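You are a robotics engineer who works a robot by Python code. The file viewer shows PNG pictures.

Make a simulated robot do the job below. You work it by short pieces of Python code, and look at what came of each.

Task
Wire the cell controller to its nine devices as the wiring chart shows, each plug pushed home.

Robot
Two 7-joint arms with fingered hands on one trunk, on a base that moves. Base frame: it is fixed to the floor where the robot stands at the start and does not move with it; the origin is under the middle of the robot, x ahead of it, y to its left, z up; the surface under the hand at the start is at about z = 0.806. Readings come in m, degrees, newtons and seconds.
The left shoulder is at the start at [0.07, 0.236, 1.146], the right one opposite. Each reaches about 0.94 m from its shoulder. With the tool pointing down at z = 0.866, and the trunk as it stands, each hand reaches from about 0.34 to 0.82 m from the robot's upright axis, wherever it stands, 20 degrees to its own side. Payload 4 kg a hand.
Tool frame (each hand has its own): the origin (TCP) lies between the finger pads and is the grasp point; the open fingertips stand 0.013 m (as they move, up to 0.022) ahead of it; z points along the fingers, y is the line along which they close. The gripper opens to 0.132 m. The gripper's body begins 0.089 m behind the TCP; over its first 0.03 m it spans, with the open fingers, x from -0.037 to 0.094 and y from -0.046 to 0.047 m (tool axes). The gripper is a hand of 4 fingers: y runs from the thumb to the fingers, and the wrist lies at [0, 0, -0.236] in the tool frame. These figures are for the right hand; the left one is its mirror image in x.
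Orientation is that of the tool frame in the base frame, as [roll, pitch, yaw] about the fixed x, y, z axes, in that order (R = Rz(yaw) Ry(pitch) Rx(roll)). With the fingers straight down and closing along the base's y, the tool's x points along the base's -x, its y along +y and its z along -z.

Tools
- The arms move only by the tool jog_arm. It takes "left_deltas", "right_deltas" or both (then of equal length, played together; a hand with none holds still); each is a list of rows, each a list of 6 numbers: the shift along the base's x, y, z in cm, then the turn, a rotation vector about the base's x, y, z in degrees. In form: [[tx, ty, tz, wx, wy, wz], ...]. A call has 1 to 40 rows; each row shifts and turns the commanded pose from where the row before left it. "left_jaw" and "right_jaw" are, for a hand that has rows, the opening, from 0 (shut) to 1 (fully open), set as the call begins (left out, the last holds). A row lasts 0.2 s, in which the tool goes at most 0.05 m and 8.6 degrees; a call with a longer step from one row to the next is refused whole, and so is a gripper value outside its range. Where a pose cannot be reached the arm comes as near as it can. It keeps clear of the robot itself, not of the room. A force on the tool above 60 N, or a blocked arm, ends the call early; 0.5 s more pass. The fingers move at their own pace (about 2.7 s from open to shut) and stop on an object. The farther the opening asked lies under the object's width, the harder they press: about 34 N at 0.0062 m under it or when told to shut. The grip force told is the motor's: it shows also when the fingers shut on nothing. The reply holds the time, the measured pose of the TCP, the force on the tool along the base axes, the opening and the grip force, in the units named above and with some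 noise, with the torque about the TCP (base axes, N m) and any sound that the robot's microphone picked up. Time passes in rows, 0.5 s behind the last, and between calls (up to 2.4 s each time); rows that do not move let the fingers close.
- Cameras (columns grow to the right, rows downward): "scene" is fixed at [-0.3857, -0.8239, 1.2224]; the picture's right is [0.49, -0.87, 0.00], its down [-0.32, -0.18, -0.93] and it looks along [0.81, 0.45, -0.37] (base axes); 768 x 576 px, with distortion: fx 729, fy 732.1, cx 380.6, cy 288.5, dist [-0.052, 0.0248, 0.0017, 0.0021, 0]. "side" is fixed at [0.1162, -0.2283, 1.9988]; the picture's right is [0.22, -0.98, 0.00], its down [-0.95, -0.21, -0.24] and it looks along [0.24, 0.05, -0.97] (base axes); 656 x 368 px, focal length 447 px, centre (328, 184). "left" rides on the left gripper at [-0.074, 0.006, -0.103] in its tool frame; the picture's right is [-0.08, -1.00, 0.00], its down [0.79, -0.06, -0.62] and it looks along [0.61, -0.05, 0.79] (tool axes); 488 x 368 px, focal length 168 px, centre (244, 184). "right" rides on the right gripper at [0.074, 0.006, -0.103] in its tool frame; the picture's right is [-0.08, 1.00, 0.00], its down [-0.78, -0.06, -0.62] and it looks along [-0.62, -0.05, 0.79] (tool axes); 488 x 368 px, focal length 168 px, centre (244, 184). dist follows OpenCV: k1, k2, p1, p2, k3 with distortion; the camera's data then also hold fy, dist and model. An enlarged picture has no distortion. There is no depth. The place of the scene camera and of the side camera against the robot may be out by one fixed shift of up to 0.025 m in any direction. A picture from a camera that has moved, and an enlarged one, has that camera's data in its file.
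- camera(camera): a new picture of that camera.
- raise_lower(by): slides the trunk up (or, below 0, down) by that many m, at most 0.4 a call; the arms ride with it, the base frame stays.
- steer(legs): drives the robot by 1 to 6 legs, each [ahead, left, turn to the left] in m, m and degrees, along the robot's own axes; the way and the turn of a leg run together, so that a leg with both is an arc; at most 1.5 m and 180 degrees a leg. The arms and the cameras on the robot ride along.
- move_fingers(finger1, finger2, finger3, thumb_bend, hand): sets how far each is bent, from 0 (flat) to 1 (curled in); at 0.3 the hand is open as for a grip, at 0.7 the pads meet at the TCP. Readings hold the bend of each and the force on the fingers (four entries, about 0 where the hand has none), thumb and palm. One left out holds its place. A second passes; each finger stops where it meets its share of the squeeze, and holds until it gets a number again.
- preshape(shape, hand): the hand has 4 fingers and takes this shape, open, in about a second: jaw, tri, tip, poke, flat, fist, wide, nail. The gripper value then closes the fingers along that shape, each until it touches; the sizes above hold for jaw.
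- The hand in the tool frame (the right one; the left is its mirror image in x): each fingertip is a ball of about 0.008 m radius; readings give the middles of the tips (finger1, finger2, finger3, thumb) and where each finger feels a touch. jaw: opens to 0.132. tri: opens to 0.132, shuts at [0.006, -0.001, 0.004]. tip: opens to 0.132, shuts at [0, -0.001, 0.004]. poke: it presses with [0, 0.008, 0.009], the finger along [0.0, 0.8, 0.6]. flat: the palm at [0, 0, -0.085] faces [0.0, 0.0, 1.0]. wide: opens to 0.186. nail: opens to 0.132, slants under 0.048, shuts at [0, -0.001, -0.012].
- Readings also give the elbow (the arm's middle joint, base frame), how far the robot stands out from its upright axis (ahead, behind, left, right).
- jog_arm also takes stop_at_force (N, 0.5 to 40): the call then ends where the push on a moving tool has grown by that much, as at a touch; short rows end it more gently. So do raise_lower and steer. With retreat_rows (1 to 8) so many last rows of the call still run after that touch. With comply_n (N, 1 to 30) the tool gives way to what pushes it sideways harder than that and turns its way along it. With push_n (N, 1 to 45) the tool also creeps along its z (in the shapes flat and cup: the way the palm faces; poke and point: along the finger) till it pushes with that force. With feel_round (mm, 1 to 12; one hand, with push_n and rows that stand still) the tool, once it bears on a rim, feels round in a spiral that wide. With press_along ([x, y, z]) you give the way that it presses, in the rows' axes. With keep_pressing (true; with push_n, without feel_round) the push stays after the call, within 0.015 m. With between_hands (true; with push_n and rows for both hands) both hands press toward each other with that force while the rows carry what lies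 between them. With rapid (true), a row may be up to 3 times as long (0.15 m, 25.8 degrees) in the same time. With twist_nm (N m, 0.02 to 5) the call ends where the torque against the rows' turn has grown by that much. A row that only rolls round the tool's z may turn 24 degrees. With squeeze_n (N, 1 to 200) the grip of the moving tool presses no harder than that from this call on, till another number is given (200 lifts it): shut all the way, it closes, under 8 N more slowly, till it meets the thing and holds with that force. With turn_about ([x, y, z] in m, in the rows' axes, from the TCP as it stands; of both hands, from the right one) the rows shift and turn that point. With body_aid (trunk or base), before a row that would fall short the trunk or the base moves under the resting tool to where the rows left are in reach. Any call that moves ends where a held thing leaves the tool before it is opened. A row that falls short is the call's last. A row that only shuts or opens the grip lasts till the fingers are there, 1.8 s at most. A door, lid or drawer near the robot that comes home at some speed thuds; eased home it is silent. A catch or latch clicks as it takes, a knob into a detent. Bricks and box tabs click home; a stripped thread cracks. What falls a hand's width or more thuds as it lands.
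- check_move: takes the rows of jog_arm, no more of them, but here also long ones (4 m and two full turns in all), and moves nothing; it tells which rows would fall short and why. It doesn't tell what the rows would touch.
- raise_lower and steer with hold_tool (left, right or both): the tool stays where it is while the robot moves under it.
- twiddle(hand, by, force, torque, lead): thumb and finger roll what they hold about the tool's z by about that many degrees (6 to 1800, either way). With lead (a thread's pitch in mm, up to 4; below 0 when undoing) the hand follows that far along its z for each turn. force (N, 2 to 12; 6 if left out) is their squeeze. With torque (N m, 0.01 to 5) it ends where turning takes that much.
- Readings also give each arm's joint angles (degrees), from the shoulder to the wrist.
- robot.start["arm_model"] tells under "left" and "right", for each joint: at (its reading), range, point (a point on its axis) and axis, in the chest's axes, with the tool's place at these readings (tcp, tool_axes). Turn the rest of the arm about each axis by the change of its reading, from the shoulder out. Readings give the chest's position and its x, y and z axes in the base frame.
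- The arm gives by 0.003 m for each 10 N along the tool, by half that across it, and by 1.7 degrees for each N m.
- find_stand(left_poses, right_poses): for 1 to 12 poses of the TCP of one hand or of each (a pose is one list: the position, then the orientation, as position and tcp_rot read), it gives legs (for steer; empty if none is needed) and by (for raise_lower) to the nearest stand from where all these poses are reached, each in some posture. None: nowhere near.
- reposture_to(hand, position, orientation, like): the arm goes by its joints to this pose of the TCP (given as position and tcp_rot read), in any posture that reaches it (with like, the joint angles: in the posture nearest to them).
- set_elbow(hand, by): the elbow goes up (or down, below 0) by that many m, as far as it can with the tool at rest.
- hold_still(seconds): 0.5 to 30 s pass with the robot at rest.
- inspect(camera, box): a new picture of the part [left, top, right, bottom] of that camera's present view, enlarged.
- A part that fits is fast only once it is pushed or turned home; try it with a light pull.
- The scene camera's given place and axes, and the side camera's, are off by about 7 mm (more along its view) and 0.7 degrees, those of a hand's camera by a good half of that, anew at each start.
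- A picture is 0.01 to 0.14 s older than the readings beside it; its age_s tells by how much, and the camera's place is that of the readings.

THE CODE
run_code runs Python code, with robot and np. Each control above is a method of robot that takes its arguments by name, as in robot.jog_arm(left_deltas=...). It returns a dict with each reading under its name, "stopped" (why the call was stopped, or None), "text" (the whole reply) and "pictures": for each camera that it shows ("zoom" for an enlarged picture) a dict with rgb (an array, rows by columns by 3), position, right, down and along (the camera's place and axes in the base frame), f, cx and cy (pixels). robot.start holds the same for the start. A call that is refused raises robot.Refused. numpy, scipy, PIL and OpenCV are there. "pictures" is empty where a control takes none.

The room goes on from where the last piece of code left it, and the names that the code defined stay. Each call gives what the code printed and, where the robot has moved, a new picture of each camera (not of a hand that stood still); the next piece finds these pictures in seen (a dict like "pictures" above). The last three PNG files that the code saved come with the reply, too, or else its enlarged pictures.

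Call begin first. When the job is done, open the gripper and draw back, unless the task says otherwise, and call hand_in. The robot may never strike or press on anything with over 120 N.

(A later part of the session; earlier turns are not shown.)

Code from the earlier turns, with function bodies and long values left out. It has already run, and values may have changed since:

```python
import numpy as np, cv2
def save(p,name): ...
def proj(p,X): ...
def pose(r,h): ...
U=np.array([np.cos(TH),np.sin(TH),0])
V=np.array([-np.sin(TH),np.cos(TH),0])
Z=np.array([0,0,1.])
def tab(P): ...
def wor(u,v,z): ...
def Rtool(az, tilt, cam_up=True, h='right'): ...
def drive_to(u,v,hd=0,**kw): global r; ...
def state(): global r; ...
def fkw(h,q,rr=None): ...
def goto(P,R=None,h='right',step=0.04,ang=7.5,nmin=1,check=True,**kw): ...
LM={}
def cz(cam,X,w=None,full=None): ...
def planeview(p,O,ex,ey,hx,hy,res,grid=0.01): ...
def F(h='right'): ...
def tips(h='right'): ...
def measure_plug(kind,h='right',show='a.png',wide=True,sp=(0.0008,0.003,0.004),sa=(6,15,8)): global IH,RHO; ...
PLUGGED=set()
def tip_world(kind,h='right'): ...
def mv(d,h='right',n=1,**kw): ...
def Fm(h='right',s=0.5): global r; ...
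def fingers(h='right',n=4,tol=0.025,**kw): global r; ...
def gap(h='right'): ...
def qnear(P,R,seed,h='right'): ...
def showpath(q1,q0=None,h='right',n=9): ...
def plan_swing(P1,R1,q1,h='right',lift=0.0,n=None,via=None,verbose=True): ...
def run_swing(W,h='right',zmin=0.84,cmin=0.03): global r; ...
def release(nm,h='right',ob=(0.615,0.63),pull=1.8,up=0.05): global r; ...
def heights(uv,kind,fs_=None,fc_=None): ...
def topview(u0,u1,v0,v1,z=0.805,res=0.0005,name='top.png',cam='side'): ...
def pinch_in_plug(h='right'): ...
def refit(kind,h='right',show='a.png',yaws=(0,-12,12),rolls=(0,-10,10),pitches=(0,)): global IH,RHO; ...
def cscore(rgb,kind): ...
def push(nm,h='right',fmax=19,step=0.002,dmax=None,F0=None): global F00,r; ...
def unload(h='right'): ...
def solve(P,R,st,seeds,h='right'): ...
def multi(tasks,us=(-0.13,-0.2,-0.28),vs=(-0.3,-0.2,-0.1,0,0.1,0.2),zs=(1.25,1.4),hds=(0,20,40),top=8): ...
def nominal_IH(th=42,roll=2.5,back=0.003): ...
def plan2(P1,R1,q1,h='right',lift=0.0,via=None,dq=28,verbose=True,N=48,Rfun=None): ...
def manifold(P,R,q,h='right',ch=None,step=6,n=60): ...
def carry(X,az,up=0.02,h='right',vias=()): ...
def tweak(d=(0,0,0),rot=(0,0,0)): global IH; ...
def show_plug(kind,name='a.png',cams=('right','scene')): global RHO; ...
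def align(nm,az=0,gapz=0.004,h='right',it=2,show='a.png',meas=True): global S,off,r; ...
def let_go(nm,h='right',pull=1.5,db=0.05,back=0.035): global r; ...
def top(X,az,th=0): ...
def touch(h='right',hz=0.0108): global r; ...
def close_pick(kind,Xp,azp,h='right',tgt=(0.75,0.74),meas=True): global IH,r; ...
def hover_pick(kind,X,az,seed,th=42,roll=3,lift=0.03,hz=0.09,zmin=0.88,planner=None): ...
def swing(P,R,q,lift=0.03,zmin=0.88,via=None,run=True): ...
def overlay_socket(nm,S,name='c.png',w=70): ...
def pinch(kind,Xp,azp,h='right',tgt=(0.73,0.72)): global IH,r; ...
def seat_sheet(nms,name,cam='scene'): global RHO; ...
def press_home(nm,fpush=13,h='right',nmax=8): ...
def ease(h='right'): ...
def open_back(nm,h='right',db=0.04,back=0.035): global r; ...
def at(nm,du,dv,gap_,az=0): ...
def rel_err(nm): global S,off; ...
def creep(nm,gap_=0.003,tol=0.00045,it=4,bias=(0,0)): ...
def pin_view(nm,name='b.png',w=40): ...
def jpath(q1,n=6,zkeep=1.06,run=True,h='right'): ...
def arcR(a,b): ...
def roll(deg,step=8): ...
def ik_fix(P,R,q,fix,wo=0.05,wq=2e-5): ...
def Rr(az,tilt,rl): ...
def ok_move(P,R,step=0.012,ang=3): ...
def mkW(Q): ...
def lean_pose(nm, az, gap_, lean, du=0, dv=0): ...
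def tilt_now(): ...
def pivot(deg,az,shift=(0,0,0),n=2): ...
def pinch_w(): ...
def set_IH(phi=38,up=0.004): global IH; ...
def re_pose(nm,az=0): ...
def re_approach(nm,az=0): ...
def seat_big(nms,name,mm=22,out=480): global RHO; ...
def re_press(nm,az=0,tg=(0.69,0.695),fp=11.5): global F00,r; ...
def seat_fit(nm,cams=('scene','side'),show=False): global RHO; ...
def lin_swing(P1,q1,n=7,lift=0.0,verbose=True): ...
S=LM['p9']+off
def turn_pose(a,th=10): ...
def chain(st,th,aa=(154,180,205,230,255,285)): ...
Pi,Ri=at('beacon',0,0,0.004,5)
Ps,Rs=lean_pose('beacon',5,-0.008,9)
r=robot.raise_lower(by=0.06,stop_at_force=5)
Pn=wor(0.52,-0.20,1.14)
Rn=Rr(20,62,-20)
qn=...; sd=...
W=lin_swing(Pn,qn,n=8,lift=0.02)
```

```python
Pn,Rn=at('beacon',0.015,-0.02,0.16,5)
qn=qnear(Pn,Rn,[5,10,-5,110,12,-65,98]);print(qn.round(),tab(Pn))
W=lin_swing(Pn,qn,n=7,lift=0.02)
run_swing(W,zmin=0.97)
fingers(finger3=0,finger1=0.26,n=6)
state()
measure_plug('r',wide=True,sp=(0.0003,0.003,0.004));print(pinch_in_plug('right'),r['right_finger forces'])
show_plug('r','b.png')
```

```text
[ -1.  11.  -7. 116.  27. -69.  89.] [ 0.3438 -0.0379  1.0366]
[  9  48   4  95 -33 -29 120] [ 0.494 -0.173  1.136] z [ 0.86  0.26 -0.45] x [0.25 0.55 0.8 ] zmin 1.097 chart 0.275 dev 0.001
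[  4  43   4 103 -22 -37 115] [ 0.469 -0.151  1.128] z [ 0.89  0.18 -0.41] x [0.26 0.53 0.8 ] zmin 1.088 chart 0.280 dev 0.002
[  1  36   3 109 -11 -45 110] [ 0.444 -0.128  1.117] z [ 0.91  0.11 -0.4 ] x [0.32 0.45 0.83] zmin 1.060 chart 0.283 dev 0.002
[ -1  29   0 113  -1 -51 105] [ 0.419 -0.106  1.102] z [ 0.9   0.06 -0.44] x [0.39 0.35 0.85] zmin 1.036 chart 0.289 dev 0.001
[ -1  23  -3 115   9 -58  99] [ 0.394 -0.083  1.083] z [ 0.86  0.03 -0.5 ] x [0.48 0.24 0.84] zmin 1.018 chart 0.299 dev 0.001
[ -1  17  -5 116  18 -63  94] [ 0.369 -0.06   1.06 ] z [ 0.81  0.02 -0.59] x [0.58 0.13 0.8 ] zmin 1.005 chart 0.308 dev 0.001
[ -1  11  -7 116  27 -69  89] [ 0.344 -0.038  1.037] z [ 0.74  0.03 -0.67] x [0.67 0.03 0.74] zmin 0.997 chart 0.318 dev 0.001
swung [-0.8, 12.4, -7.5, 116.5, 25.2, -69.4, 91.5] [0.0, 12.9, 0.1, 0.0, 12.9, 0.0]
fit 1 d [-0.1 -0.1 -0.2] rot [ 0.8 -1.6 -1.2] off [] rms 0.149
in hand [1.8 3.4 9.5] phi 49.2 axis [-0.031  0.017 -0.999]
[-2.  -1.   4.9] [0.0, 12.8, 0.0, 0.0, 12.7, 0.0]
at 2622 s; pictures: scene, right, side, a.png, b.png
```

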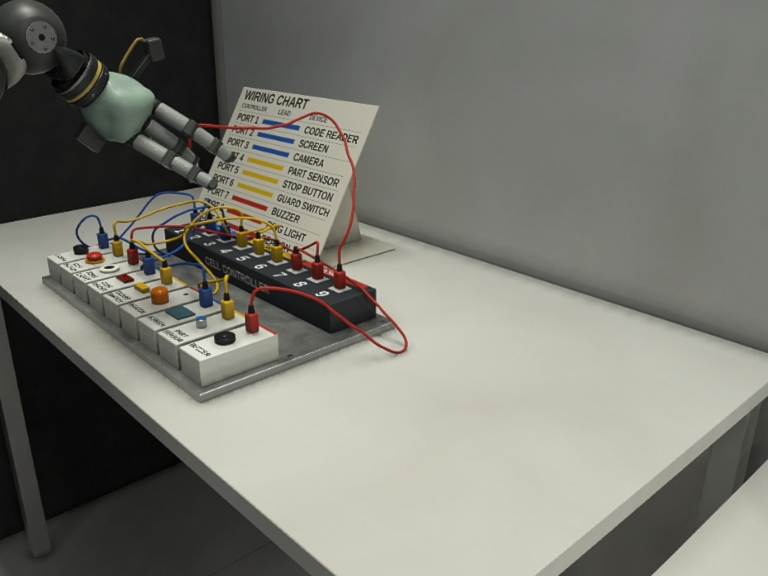

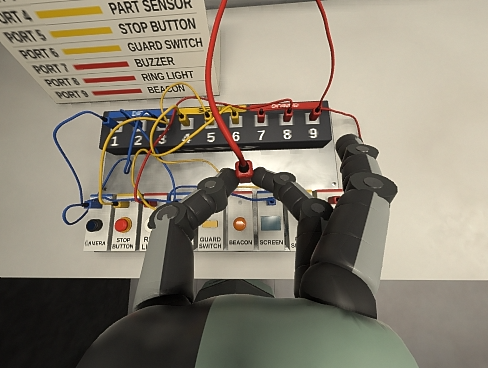

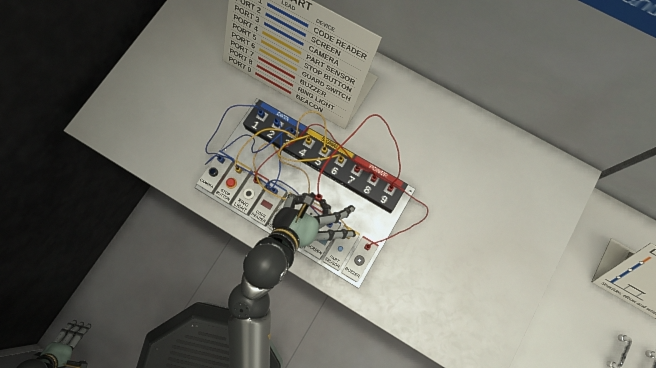

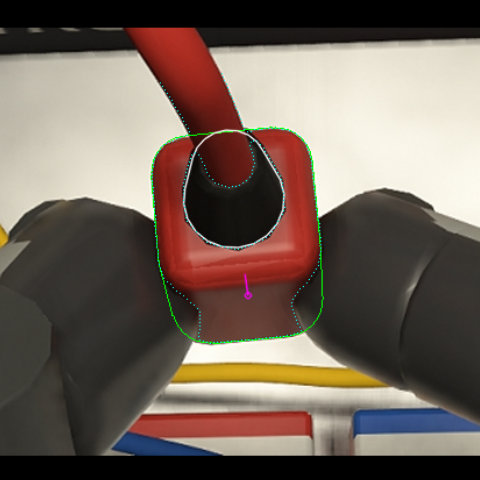

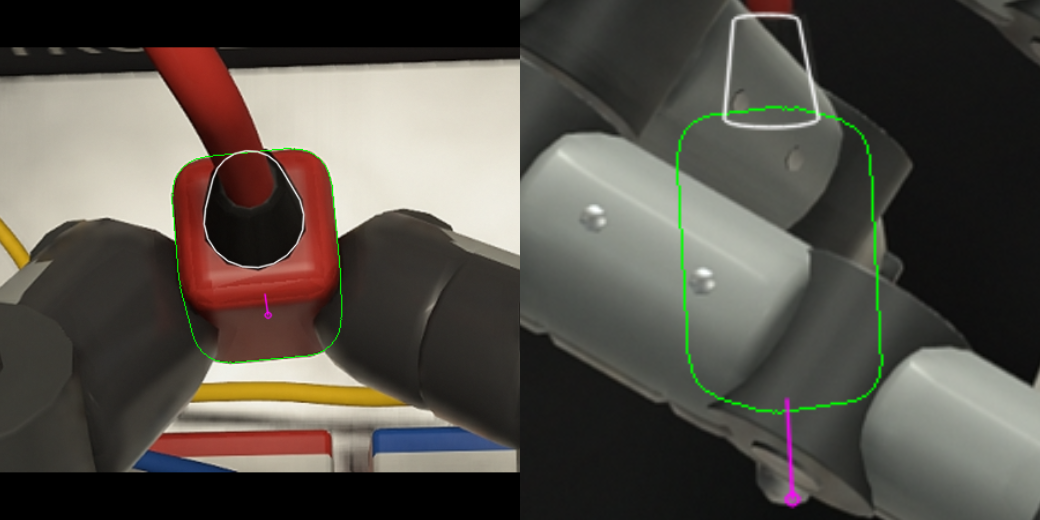

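```python
P_,R_=at('beacon',0,0,0.07,5)
goto(P_,R_,step=0.01,ang=3)
P_,R_=at('beacon',0,0,0.028,5)
goto(P_,R_,step=0.006,ang=3,stop_at_force=4)
print(r['stopped'],F(),r['right_finger forces'],r['right_joint angles'])
off=wor(0,0,0)*0
e=rel_err('beacon')
print(np.array([tab(t) for t in tips('right')]).round(4))
overlay_socket('beacon',S,w=110);pin_view('beacon',w=150)
```

```text
None [-0.1  0.6  0.2] [0.0, 12.8, 0.0, 0.0, 12.8, 0.0] [-6.3, 8.3, -10.5, 99.7, 23.4, -45.4, 95.6]
no sockets seen
  err [-0.3 -0.7 26.7]
[[ 0.3621  0.0198  0.9198]
 [ 0.3261  0.0726  0.9005]
 [ 0.3319 -0.0202  0.8973]
 [ 0.3164  0.0969  0.8995]]
at 2629 s; pictures: scene, right, side, c.png, b.png
```

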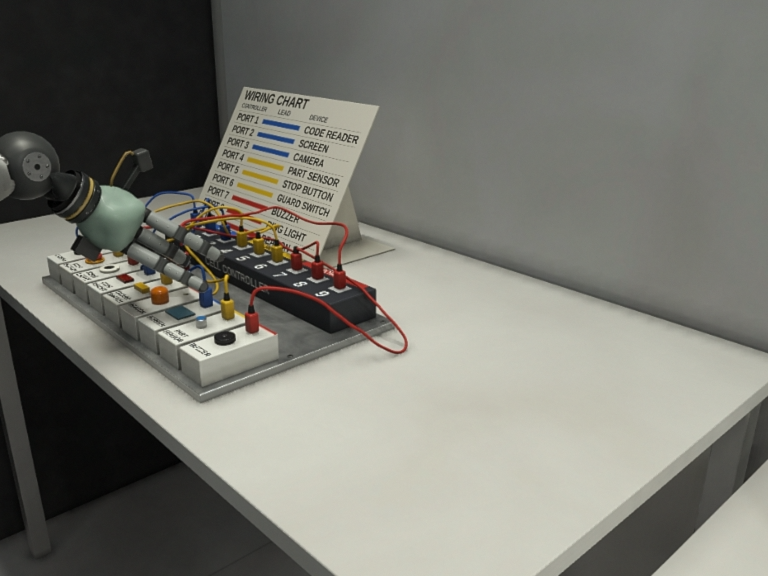

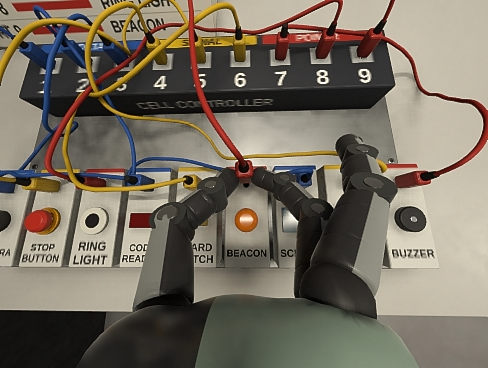

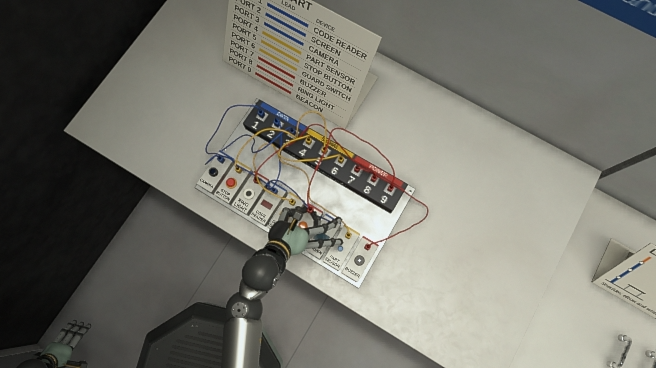

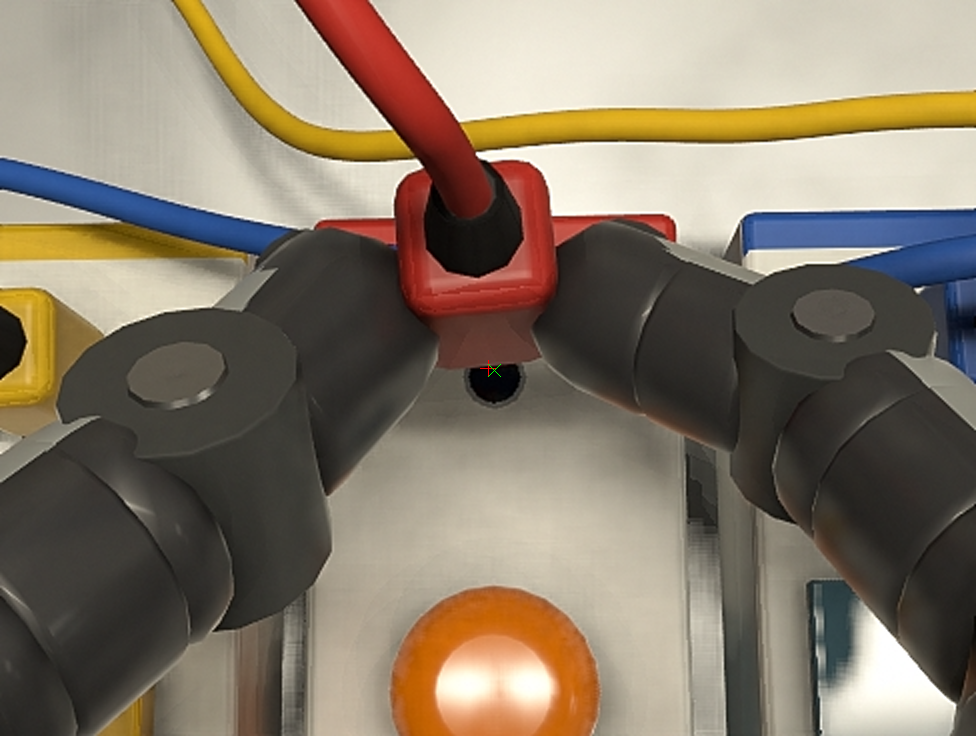

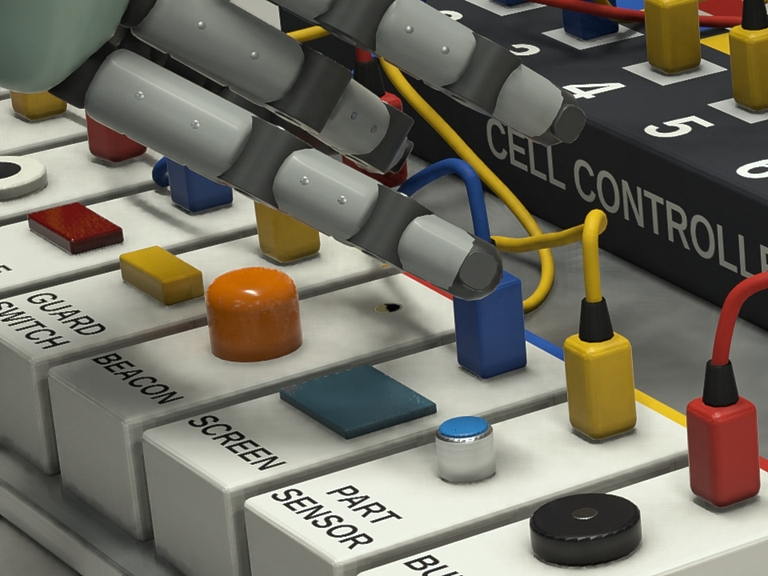

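```python
z=cz('right',S,110)
im=z['rgb'].astype(float).sum(2);u0,v0=proj(z,S)
sub=im[int(v0)-12:int(v0)+26,int(u0)-16:int(u0)+24]
ys,xs=np.nonzero(sub<45);print(len(xs),xs.min(),xs.max(),ys.min(),ys.max())
uc=int(u0)-16+(xs.min()+xs.max())/2;vc=int(v0)-12+ys.max()-(xs.max()-xs.min())/2
d=np.array(z['along'])+(uc-z['cx'])/z['f']*np.array(z['right'])+(vc-z['cy'])/z['f']*np.array(z['down'])
Hh=np.array(z['position'])+d*(S[2]-z['position'][2])/d[2]
print((tab(Hh)-tab(LM['beacon']))*1000)
off=Hh-LM['beacon'];S=Hh
print(tips('right').round(4))
e=tip_world('r')-S
mv(np.array([-e[0],-e[1],0])+wor(-0.004,0,0)-wor(0,0,0),n=1)
mv(-0.018*Z,n=6,stop_at_force=3)
print(r['stopped'],F(),r['right_finger forces'])
e=rel_err('beacon');print(tips('right').round(4))
overlay_socket('beacon',S,w=110);pin_view('beacon',w=110)
```

```text
366 7 32 10 28
[-0.9028 -0.6461  0.    ]
[[ 0.3498 -0.0955  0.9198]
 [ 0.3324 -0.0341  0.9005]
 [ 0.3086 -0.124   0.8973]
 [ 0.3309 -0.0079  0.8995]]
None [-0.3  0.1 -0.6] [0.0, 12.8, 0.0, 0.0, 12.7, 0.0]
no sockets seen
  err [-3.2  0.1 10.2]
[[ 0.3459 -0.0953  0.9033]
 [ 0.3286 -0.0338  0.8841]
 [ 0.3045 -0.1237  0.881 ]
 [ 0.3272 -0.0077  0.8831]]
at 2632 s; pictures: scene, right, side, c.png, b.png
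```

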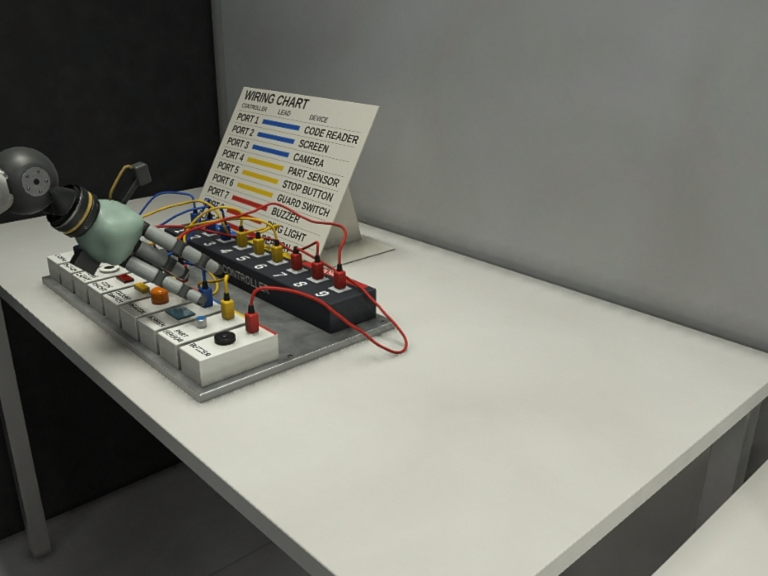

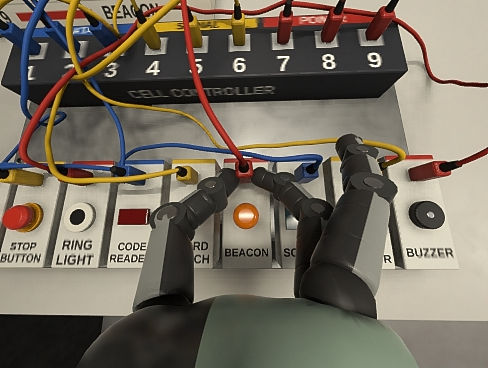

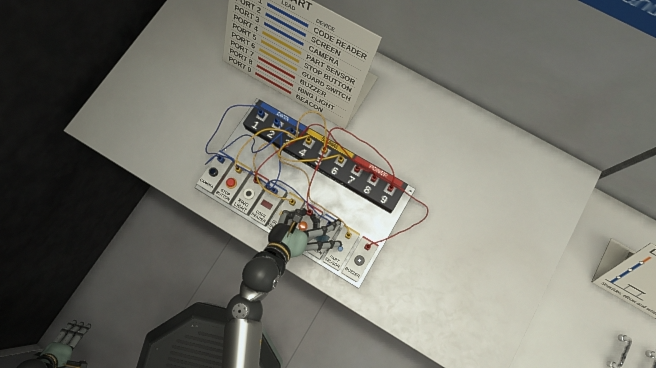

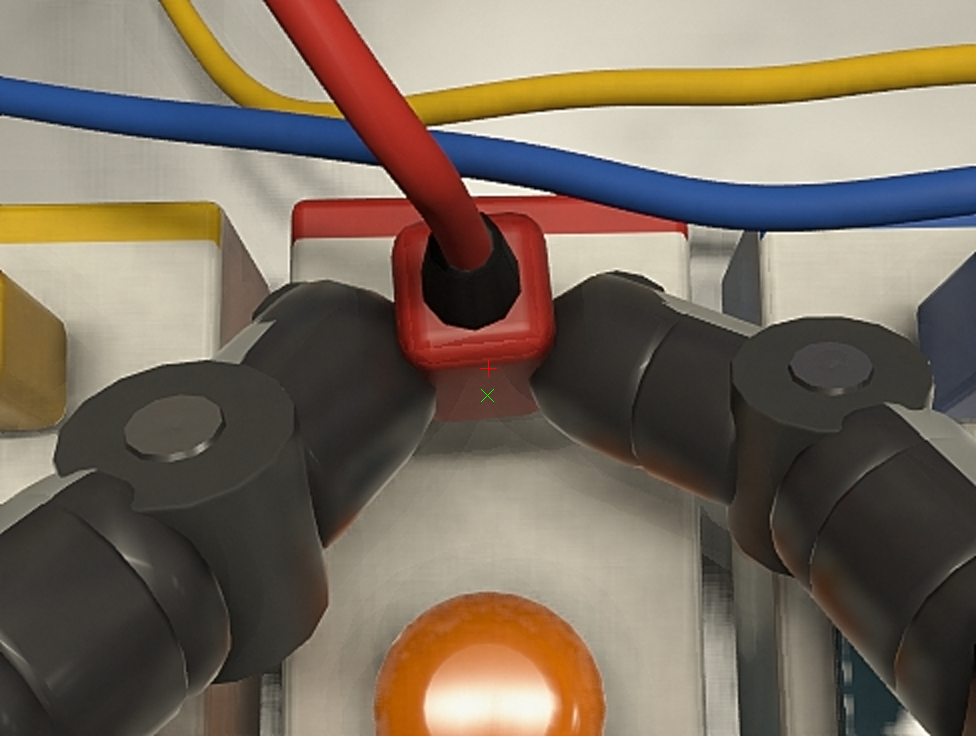

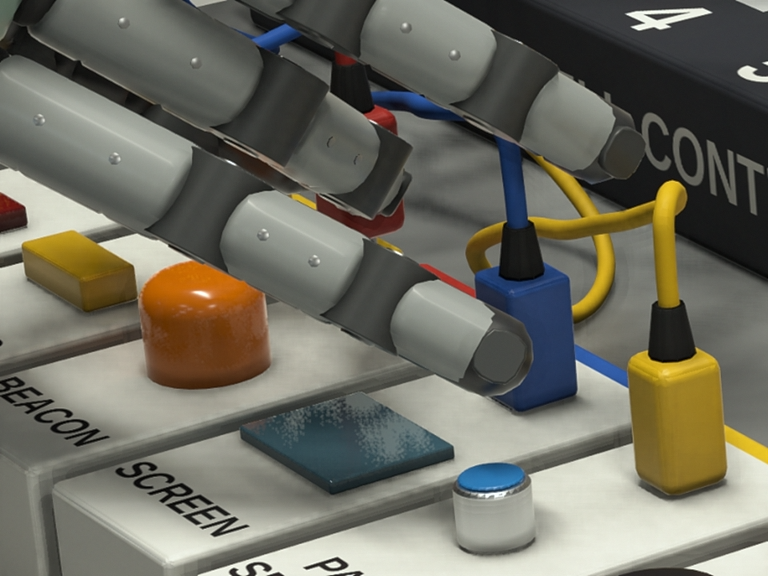

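```python
z_ref=z
def strip_pos(zz):
    O=LM['beacon']+wor(0.018,0,0)-wor(0,0,0);res=0.0001
    im=planeview(zz,O,-V,U,0.03,0.012,res,grid=0).astype(float)
    m=(im[...,0]>1.9*im[...,1])&(im[...,0]>90)
    L=m[:,:160];Rr_=m[:,440:]
    xl=np.nonzero(L.sum(0)>6)[0].min();xr=440+np.nonzero(Rr_.sum(0)>6)[0].max()
    yt=np.mean([np.nonzero(m[:,xl+12:xl+40].sum(1)>14)[0].min(),np.nonzero(m[:,xr-40:xr-12].sum(1)>14)[0].min()])
    return np.array([(120-yt)*res,(300-(xl+xr)/2)*res]),(xr-xl)*res,im.astype(np.uint8)
s0,w0,im0=strip_pos(z_ref);print(s0*1000,w0)
off0=off.copy()
def err_b():
    global off,S
    state();zz=cz('right',LM['beacon']+off0,110);s1,w1,im1=strip_pos(zz);d=s1-s0
    off=off0+wor(d[0],d[1],0)-wor(0,0,0);S=LM['beacon']+off
    P=np.array(zz['position']);Rc=np.c_[zz['right'],zz['down'],zz['along']]
    e=tip_world('r')-S;print('strip shift',(d*1000).round(1),'w %.1f'%(w1*1000),'err',(tab(e)*1000).round(1));return e,im1
e,im1=err_b()
mv(np.array([-e[0],-e[1],0.003-e[2]]),n=3,stop_at_force=3);print(r['stopped'],F(),r['right_finger forces'])
e,im1=err_b();e,im1=err_b()
save(np.vstack([im0,im1]),'a.png');pin_view('beacon',w=110)
```

```text
[ 1.85 -1.1 ] 0.046
strip shift [-1.4  0.2] w 46.7 err [-1.8 -0.1 10.3]
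None [-0.4 -0.4 -0.3] [0.0, 12.8, 0.1, 0.1, 12.8, 0.0]
strip shift [0.3 0.6] w 46.7 err [-0.7  0.2  2.8]
strip shift [0.  0.6] w 46.7 err [-0.5  0.2  2.8]
at 2634 s; pictures: scene, right, side, a.png, b.png
```

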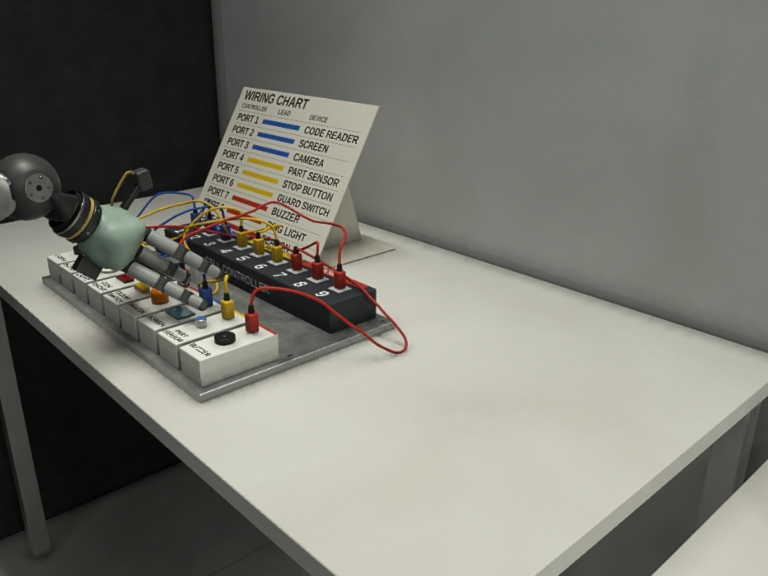

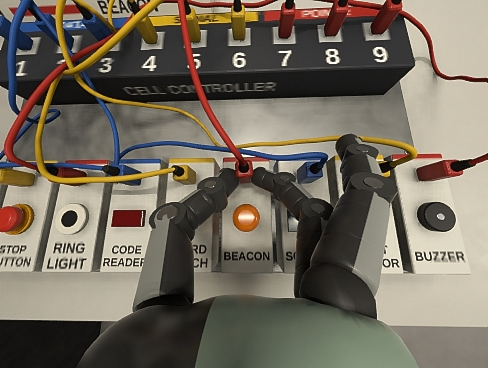

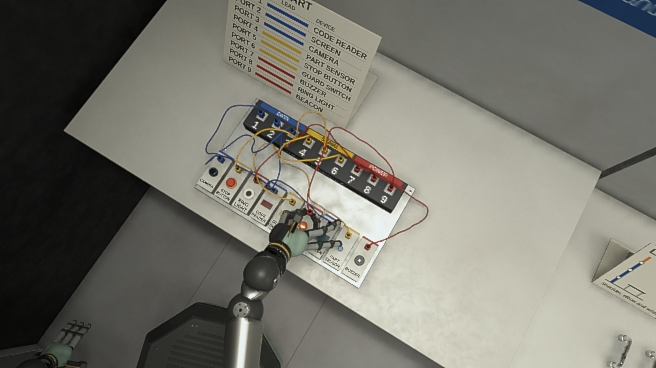

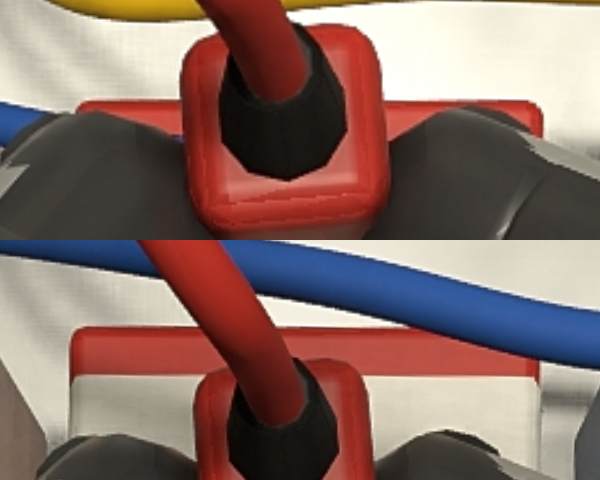

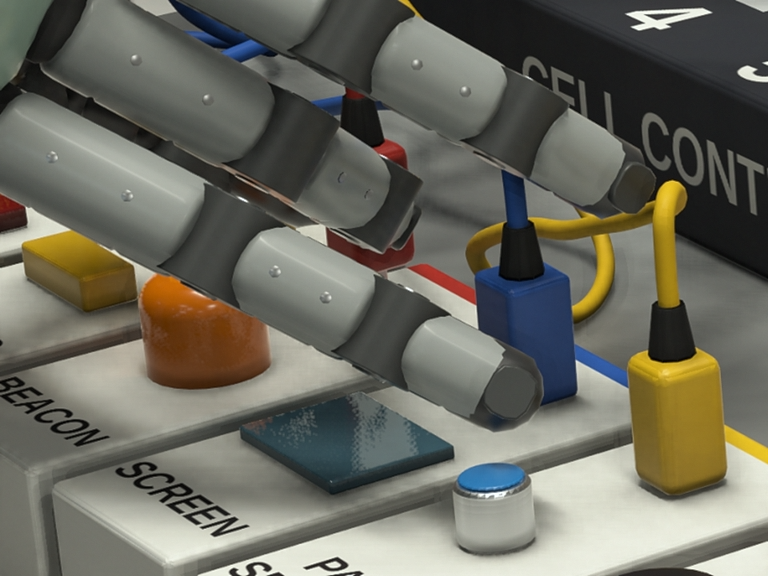

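```python
S=S+wor(0,-0.00035,0)-wor(0,0,0)
mv(wor(0.0006,-0.0005,0)-wor(0,0,0))
F00=Fm('right')
for i in range(4):
    mv(-0.0018*Z,stop_at_force=6);f_=Fm('right')-F00;d=-(tab(tip_world('r')-S)[2])*1000
    print('d %.1f'%d,f_.round(1),r['right_finger forces'],'tilt',tilt_now())
    if d>2.6 or f_[2]>6: break
pin_view('beacon',w=110)
```

```text
d -0.8 [-0.9  0.3  0.1] [0.0, 12.9, 0.0, 0.0, 12.8, 0.1] tilt 49.23320691497113
d 1.9 [-0.1  0.6  1.3] [0.0, 13.1, 0.0, 0.0, 13.3, 0.0] tilt 49.333089978315286
d 2.9 [-0.9  0.5  3.6] [0.1, 13.3, 0.0, 0.0, 13.3, 0.0] tilt 49.33308997831529
at 2639 s; pictures: scene, right, side, b.png
```

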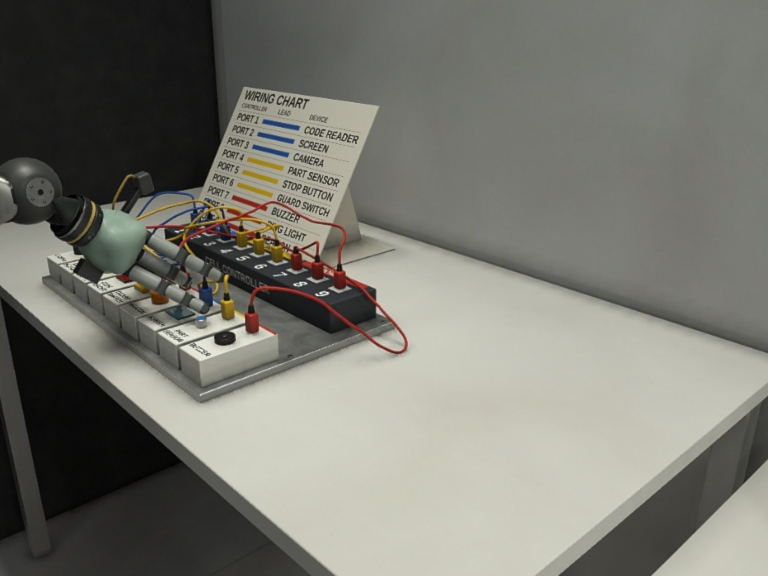

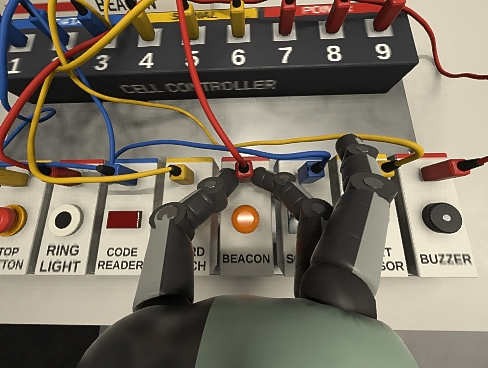

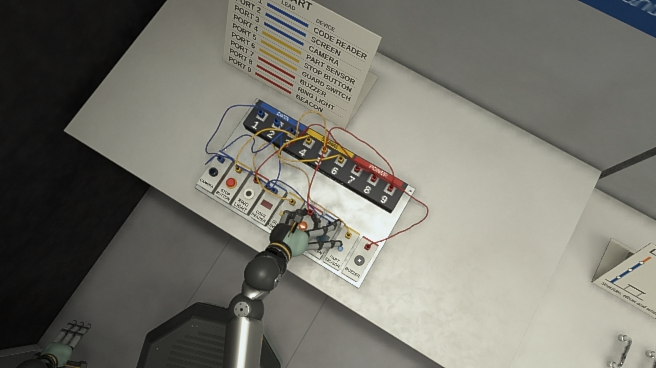

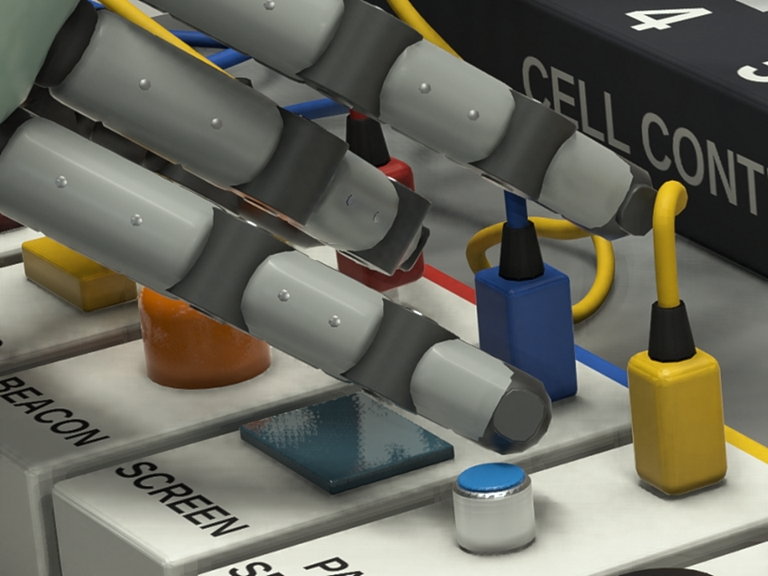

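```python
for i in range(2):
    pivot(3.5,5);print('tilt %.1f'%tilt_now(),(Fm('right')-F00).round(1),r['right_finger forces'])
print(tips('right').round(4))
measure_plug('r',wide=True,sp=(0.0003,0.003,0.004));print(pinch_in_plug('right'),(tab(tip_world('r')-S)*1000).round(1))
pin_view('beacon',w=110)
```

```text
tilt 46.0 [0.5 0.1 1.9] [0.1, 13.5, 0.2, 0.0, 12.8, 0.0]
tilt 42.5 [ 0.6 -0.   3.3] [0.0, 13.4, 0.1, 0.1, 13.0, 0.0]
[[ 0.351  -0.0958  0.8883]
 [ 0.3315 -0.0345  0.8706]
 [ 0.3074 -0.1244  0.8712]
 [ 0.3299 -0.0084  0.8695]]
fit 1 d [-0.1  0.  -1.5] rot [ 0.8 12.5  0.3] off [] rms 0.177
in hand [ 2.9  3.4 10.6] phi 36.7 axis [ 0.102 -0.005 -0.995]
[-3.2 -1.   5.9] [ 3.1 -0.8 -3.8]
at 2642 s; pictures: scene, right, side, a.png, b.png
```

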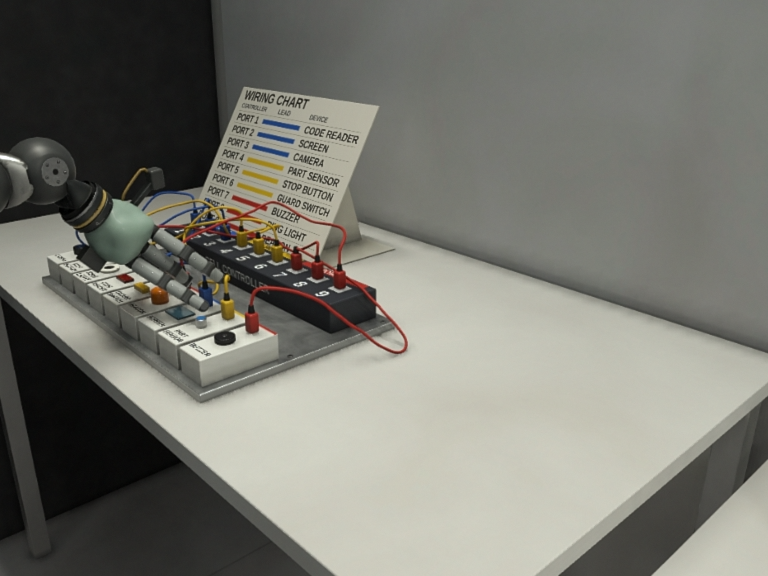

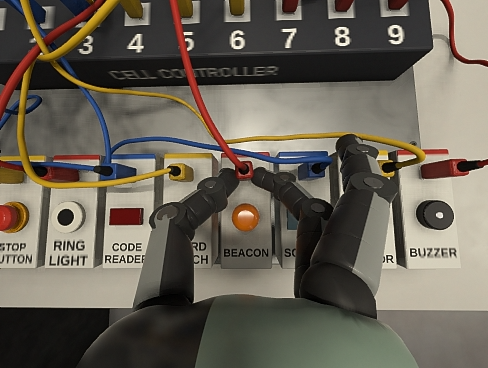

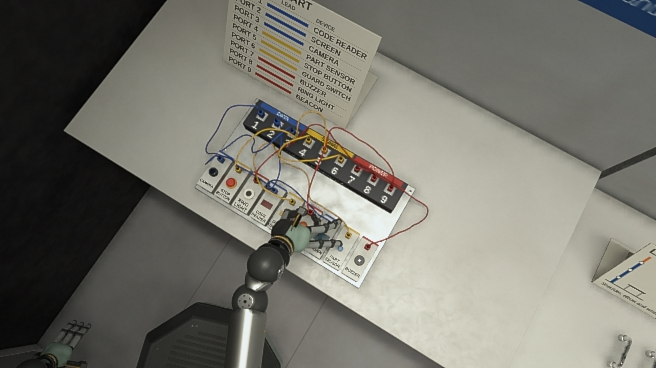

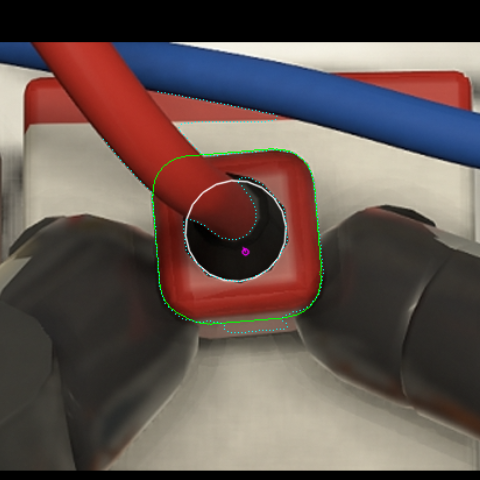

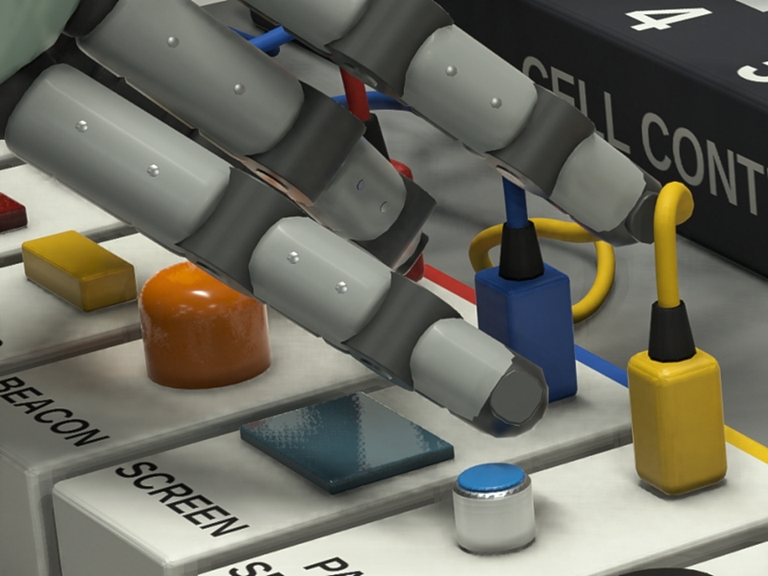

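```python
mv(wor(0.001,0,0)-wor(0,0,0))
print((Fm('right')-F00).round(1))
ok=push('beacon',fmax=17,F0=F00)
print(ok,tips('right').round(4))
pin_view('beacon',w=110)
z=cz('right',S,110);save(z['rgb'],'a.png')
```

```text
[0.1 0.2 4.1]
  d 3.7 [-0.7  0.3  5.6] [0.1, 13.5, 0.0, 0.0, 13.3, 0.0] gap 9.4
  d 4.4 [-0.3 -0.2  7.4] [0.0, 14.0, 0.0, 0.1, 13.6, 0.1] gap 9.4
  d 5.7 [-1.2 -0.4  9.1] [0.0, 14.9, 0.1, 0.1, 14.0, 0.1] gap 9.4
  d 6.9 [-1.6 -0.3 11.3] [0.1, 15.4, 0.1, 0.0, 14.4, 0.1] gap 9.4
>> heard: snap
  d 11.4 [-0.8 -0.4  8.6] [0.1, 15.3, 0.1, 0.0, 14.6, 0.1] gap 9.4
SNAP
True [[ 0.3514 -0.0947  0.8809]
 [ 0.3313 -0.0326  0.8626]
 [ 0.3078 -0.1232  0.8636]
 [ 0.3306 -0.0072  0.8619]]
at 2648 s; pictures: scene, right, side, b.png, a.png
```

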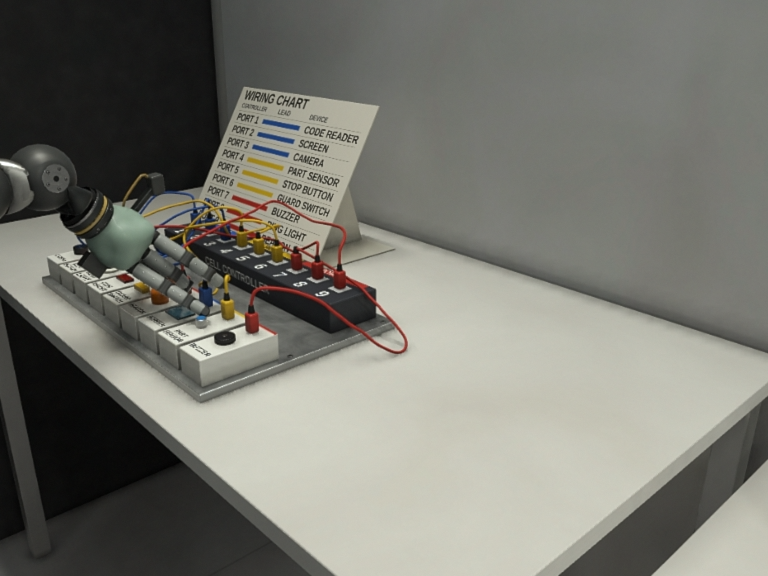

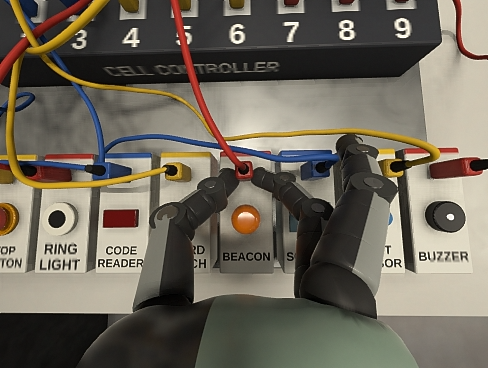

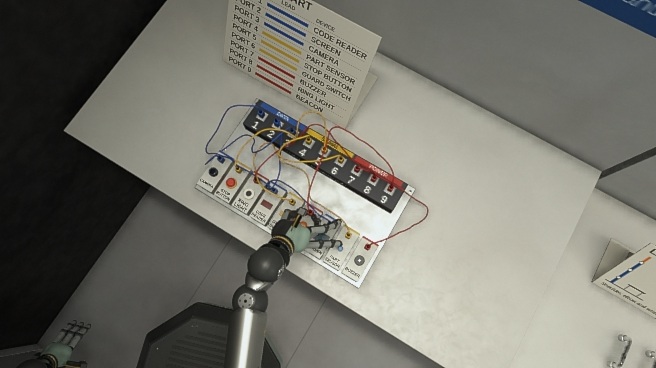

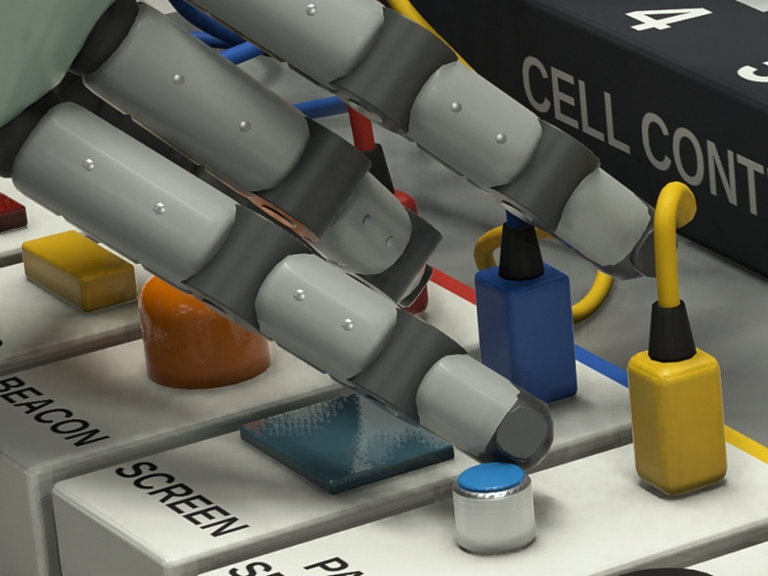

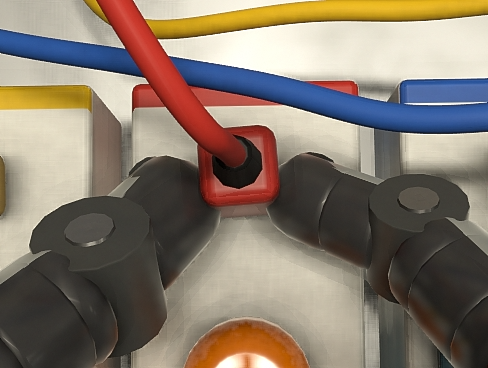

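```python
press_home('beacon',11.5)
mv(0.0040*Z,n=2);print((Fm()-F00).round(1))
b=r['right_bend']
r=robot.move_fingers(hand='right',finger2=round(b[1]-0.035,3),thumb_bend=round(b[3]-0.035,3));print('gap',round(gap('right'),4),r['right_finger forces'])
P,R=pose(r,'right')
d=-0.035*R[:,2]+0.012*Z
mv(d,n=6,stop_at_force=4);print(F(),r['stopped'],r['right_finger forces'])
if not r['stopped']:
    mv(-0.04*R[:,2]+0.02*Z,n=4,stop_at_force=4);print(F(),r['stopped'])
PLUGGED.add('beacon')
pin_view('beacon',w=110)
```

```text
press [-1.1 -0.6  8.8] z 16.7 [0.0, 15.3, 0.1, 0.0, 14.5, 0.0]
  press [ 0.3 -1.1 10.8] z 16.4 [0.0, 15.7, 0.4, 0.0, 13.8, 0.2]
  press [ 0.6 -1.6 12.3] z 17.6 [0.0, 16.0, 0.7, 0.0, 13.7, 0.1]
[ 0.3 -0.2  4.9]
gap 0.0225 [0.1, 0.0, 2.7, 0.0, 0.1, 0.0]
[ 0.4  0.1 -0.1] None [0.1, 0.0, 0.0, 0.0, 0.1, 0.0]
[ 0.4 -0.4  0.2] None
at 2658 s; pictures: scene, right, side, b.png
```

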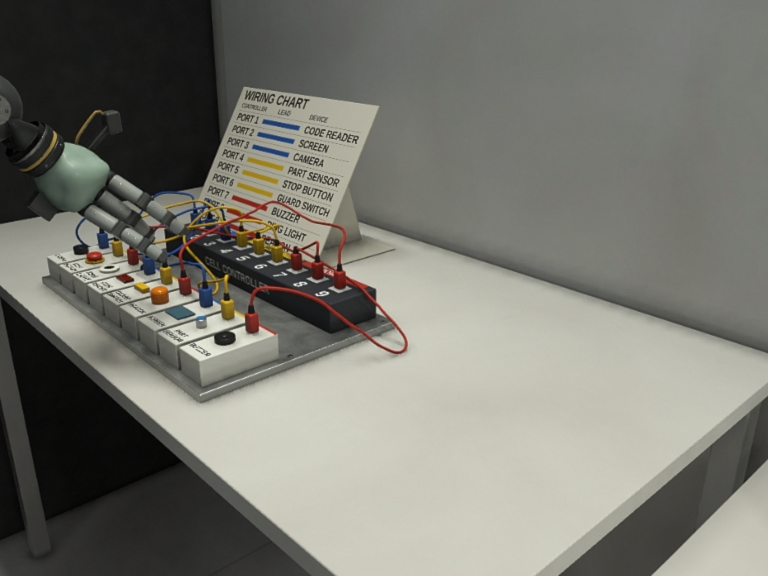

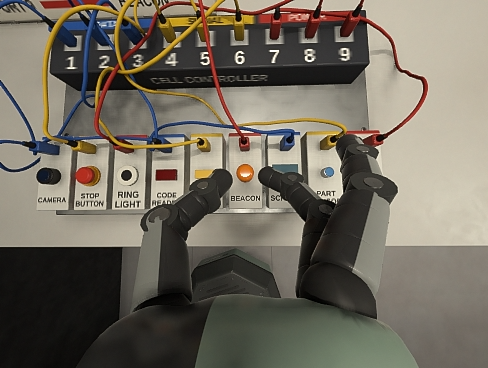

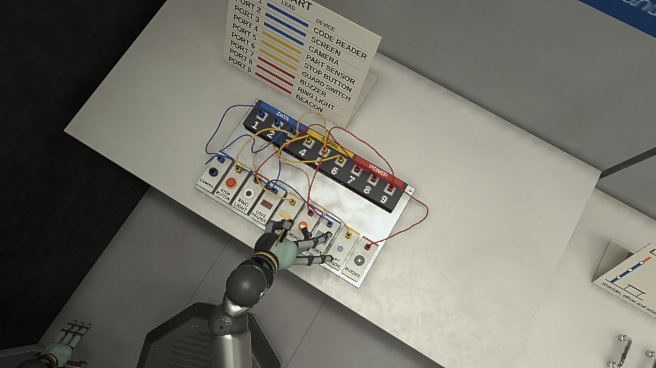

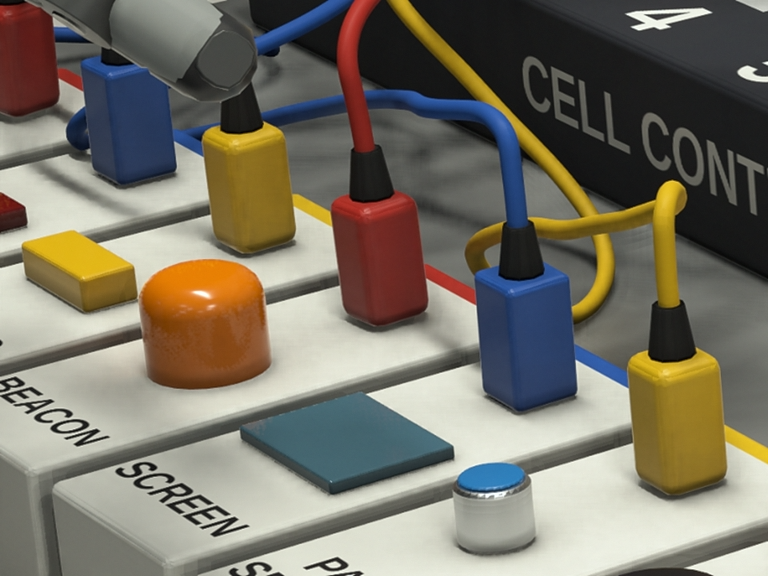

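```python
mv(0.12*Z,n=6,stop_at_force=4);print(F(),r['stopped'])
fingers(finger3=0.3,finger1=0.3)
goto(wor(0.28,-0.28,1.12),Rtool(0,48),step=0.02)
state()
names=['p%d'%i for i in range(1,10)]+['camera','stop','ring','code','guard','beacon','screen','part','buzzer']
for nm in names:
    try: seat_fit(nm)
    except Exception as e: print(nm,e)
seat_big(names[:9],'a.png',out=330)
seat_big(names[9:],'b.png',out=330)
topview(0.22,0.66,-0.33,0.40,z=0.86,res=0.0006,name='c.png')
```

```text
[-0.4 -0.9 -0.2] None
p1      n2 dz 0.23 leanU 1.4 leanV 2.0 yaw 7 rms 0.21
p2      n2 dz 0.21 leanU 1.0 leanV 2.3 yaw 3 rms 0.21
p3      n2 dz -0.57 leanU -1.0 leanV 3.0 yaw 1 rms 0.21
p4      n2 dz 0.04 leanU 1.3 leanV 0.3 yaw 2 rms 0.16
p5      n2 dz 0.10 leanU -0.3 leanV 0.7 yaw 0 rms 0.16
p6      n2 dz -0.10 leanU 0.7 leanV 1.2 yaw -1 rms 0.15
p7      n2 dz 0.65 leanU -0.8 leanV 1.3 yaw -7 rms 0.17
p8      n2 dz 0.25 leanU -0.2 leanV -0.2 yaw 1 rms 0.17
p9      n2 dz 0.31 leanU -0.3 leanV 0.1 yaw -3 rms 0.17
camera  n2 dz -0.41 leanU -0.5 leanV 2.1 yaw 4 rms 0.18
stop    n2 dz -0.24 leanU 0.6 leanV 1.4 yaw 3 rms 0.15
ring    n2 dz 0.92 leanU 0.7 leanV -2.2 yaw 12 rms 0.16
code    n2 dz -0.14 leanU 2.0 leanV 1.1 yaw 4 rms 0.19
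guard   n2 dz -0.32 leanU -0.1 leanV 1.5 yaw 6 rms 0.15
beacon  n2 dz 0.26 leanU -0.6 leanV 1.3 yaw 2 rms 0.15
screen  n2 dz -0.25 leanU 1.6 leanV -0.6 yaw 3 rms 0.16
part    n2 dz -0.24 leanU 0.8 leanV 0.8 yaw 0 rms 0.15
buzzer  n2 dz 0.54 leanU 0.4 leanV -1.5 yaw -0 rms 0.14
at 2669 s; pictures: scene, right, side, c.png
```

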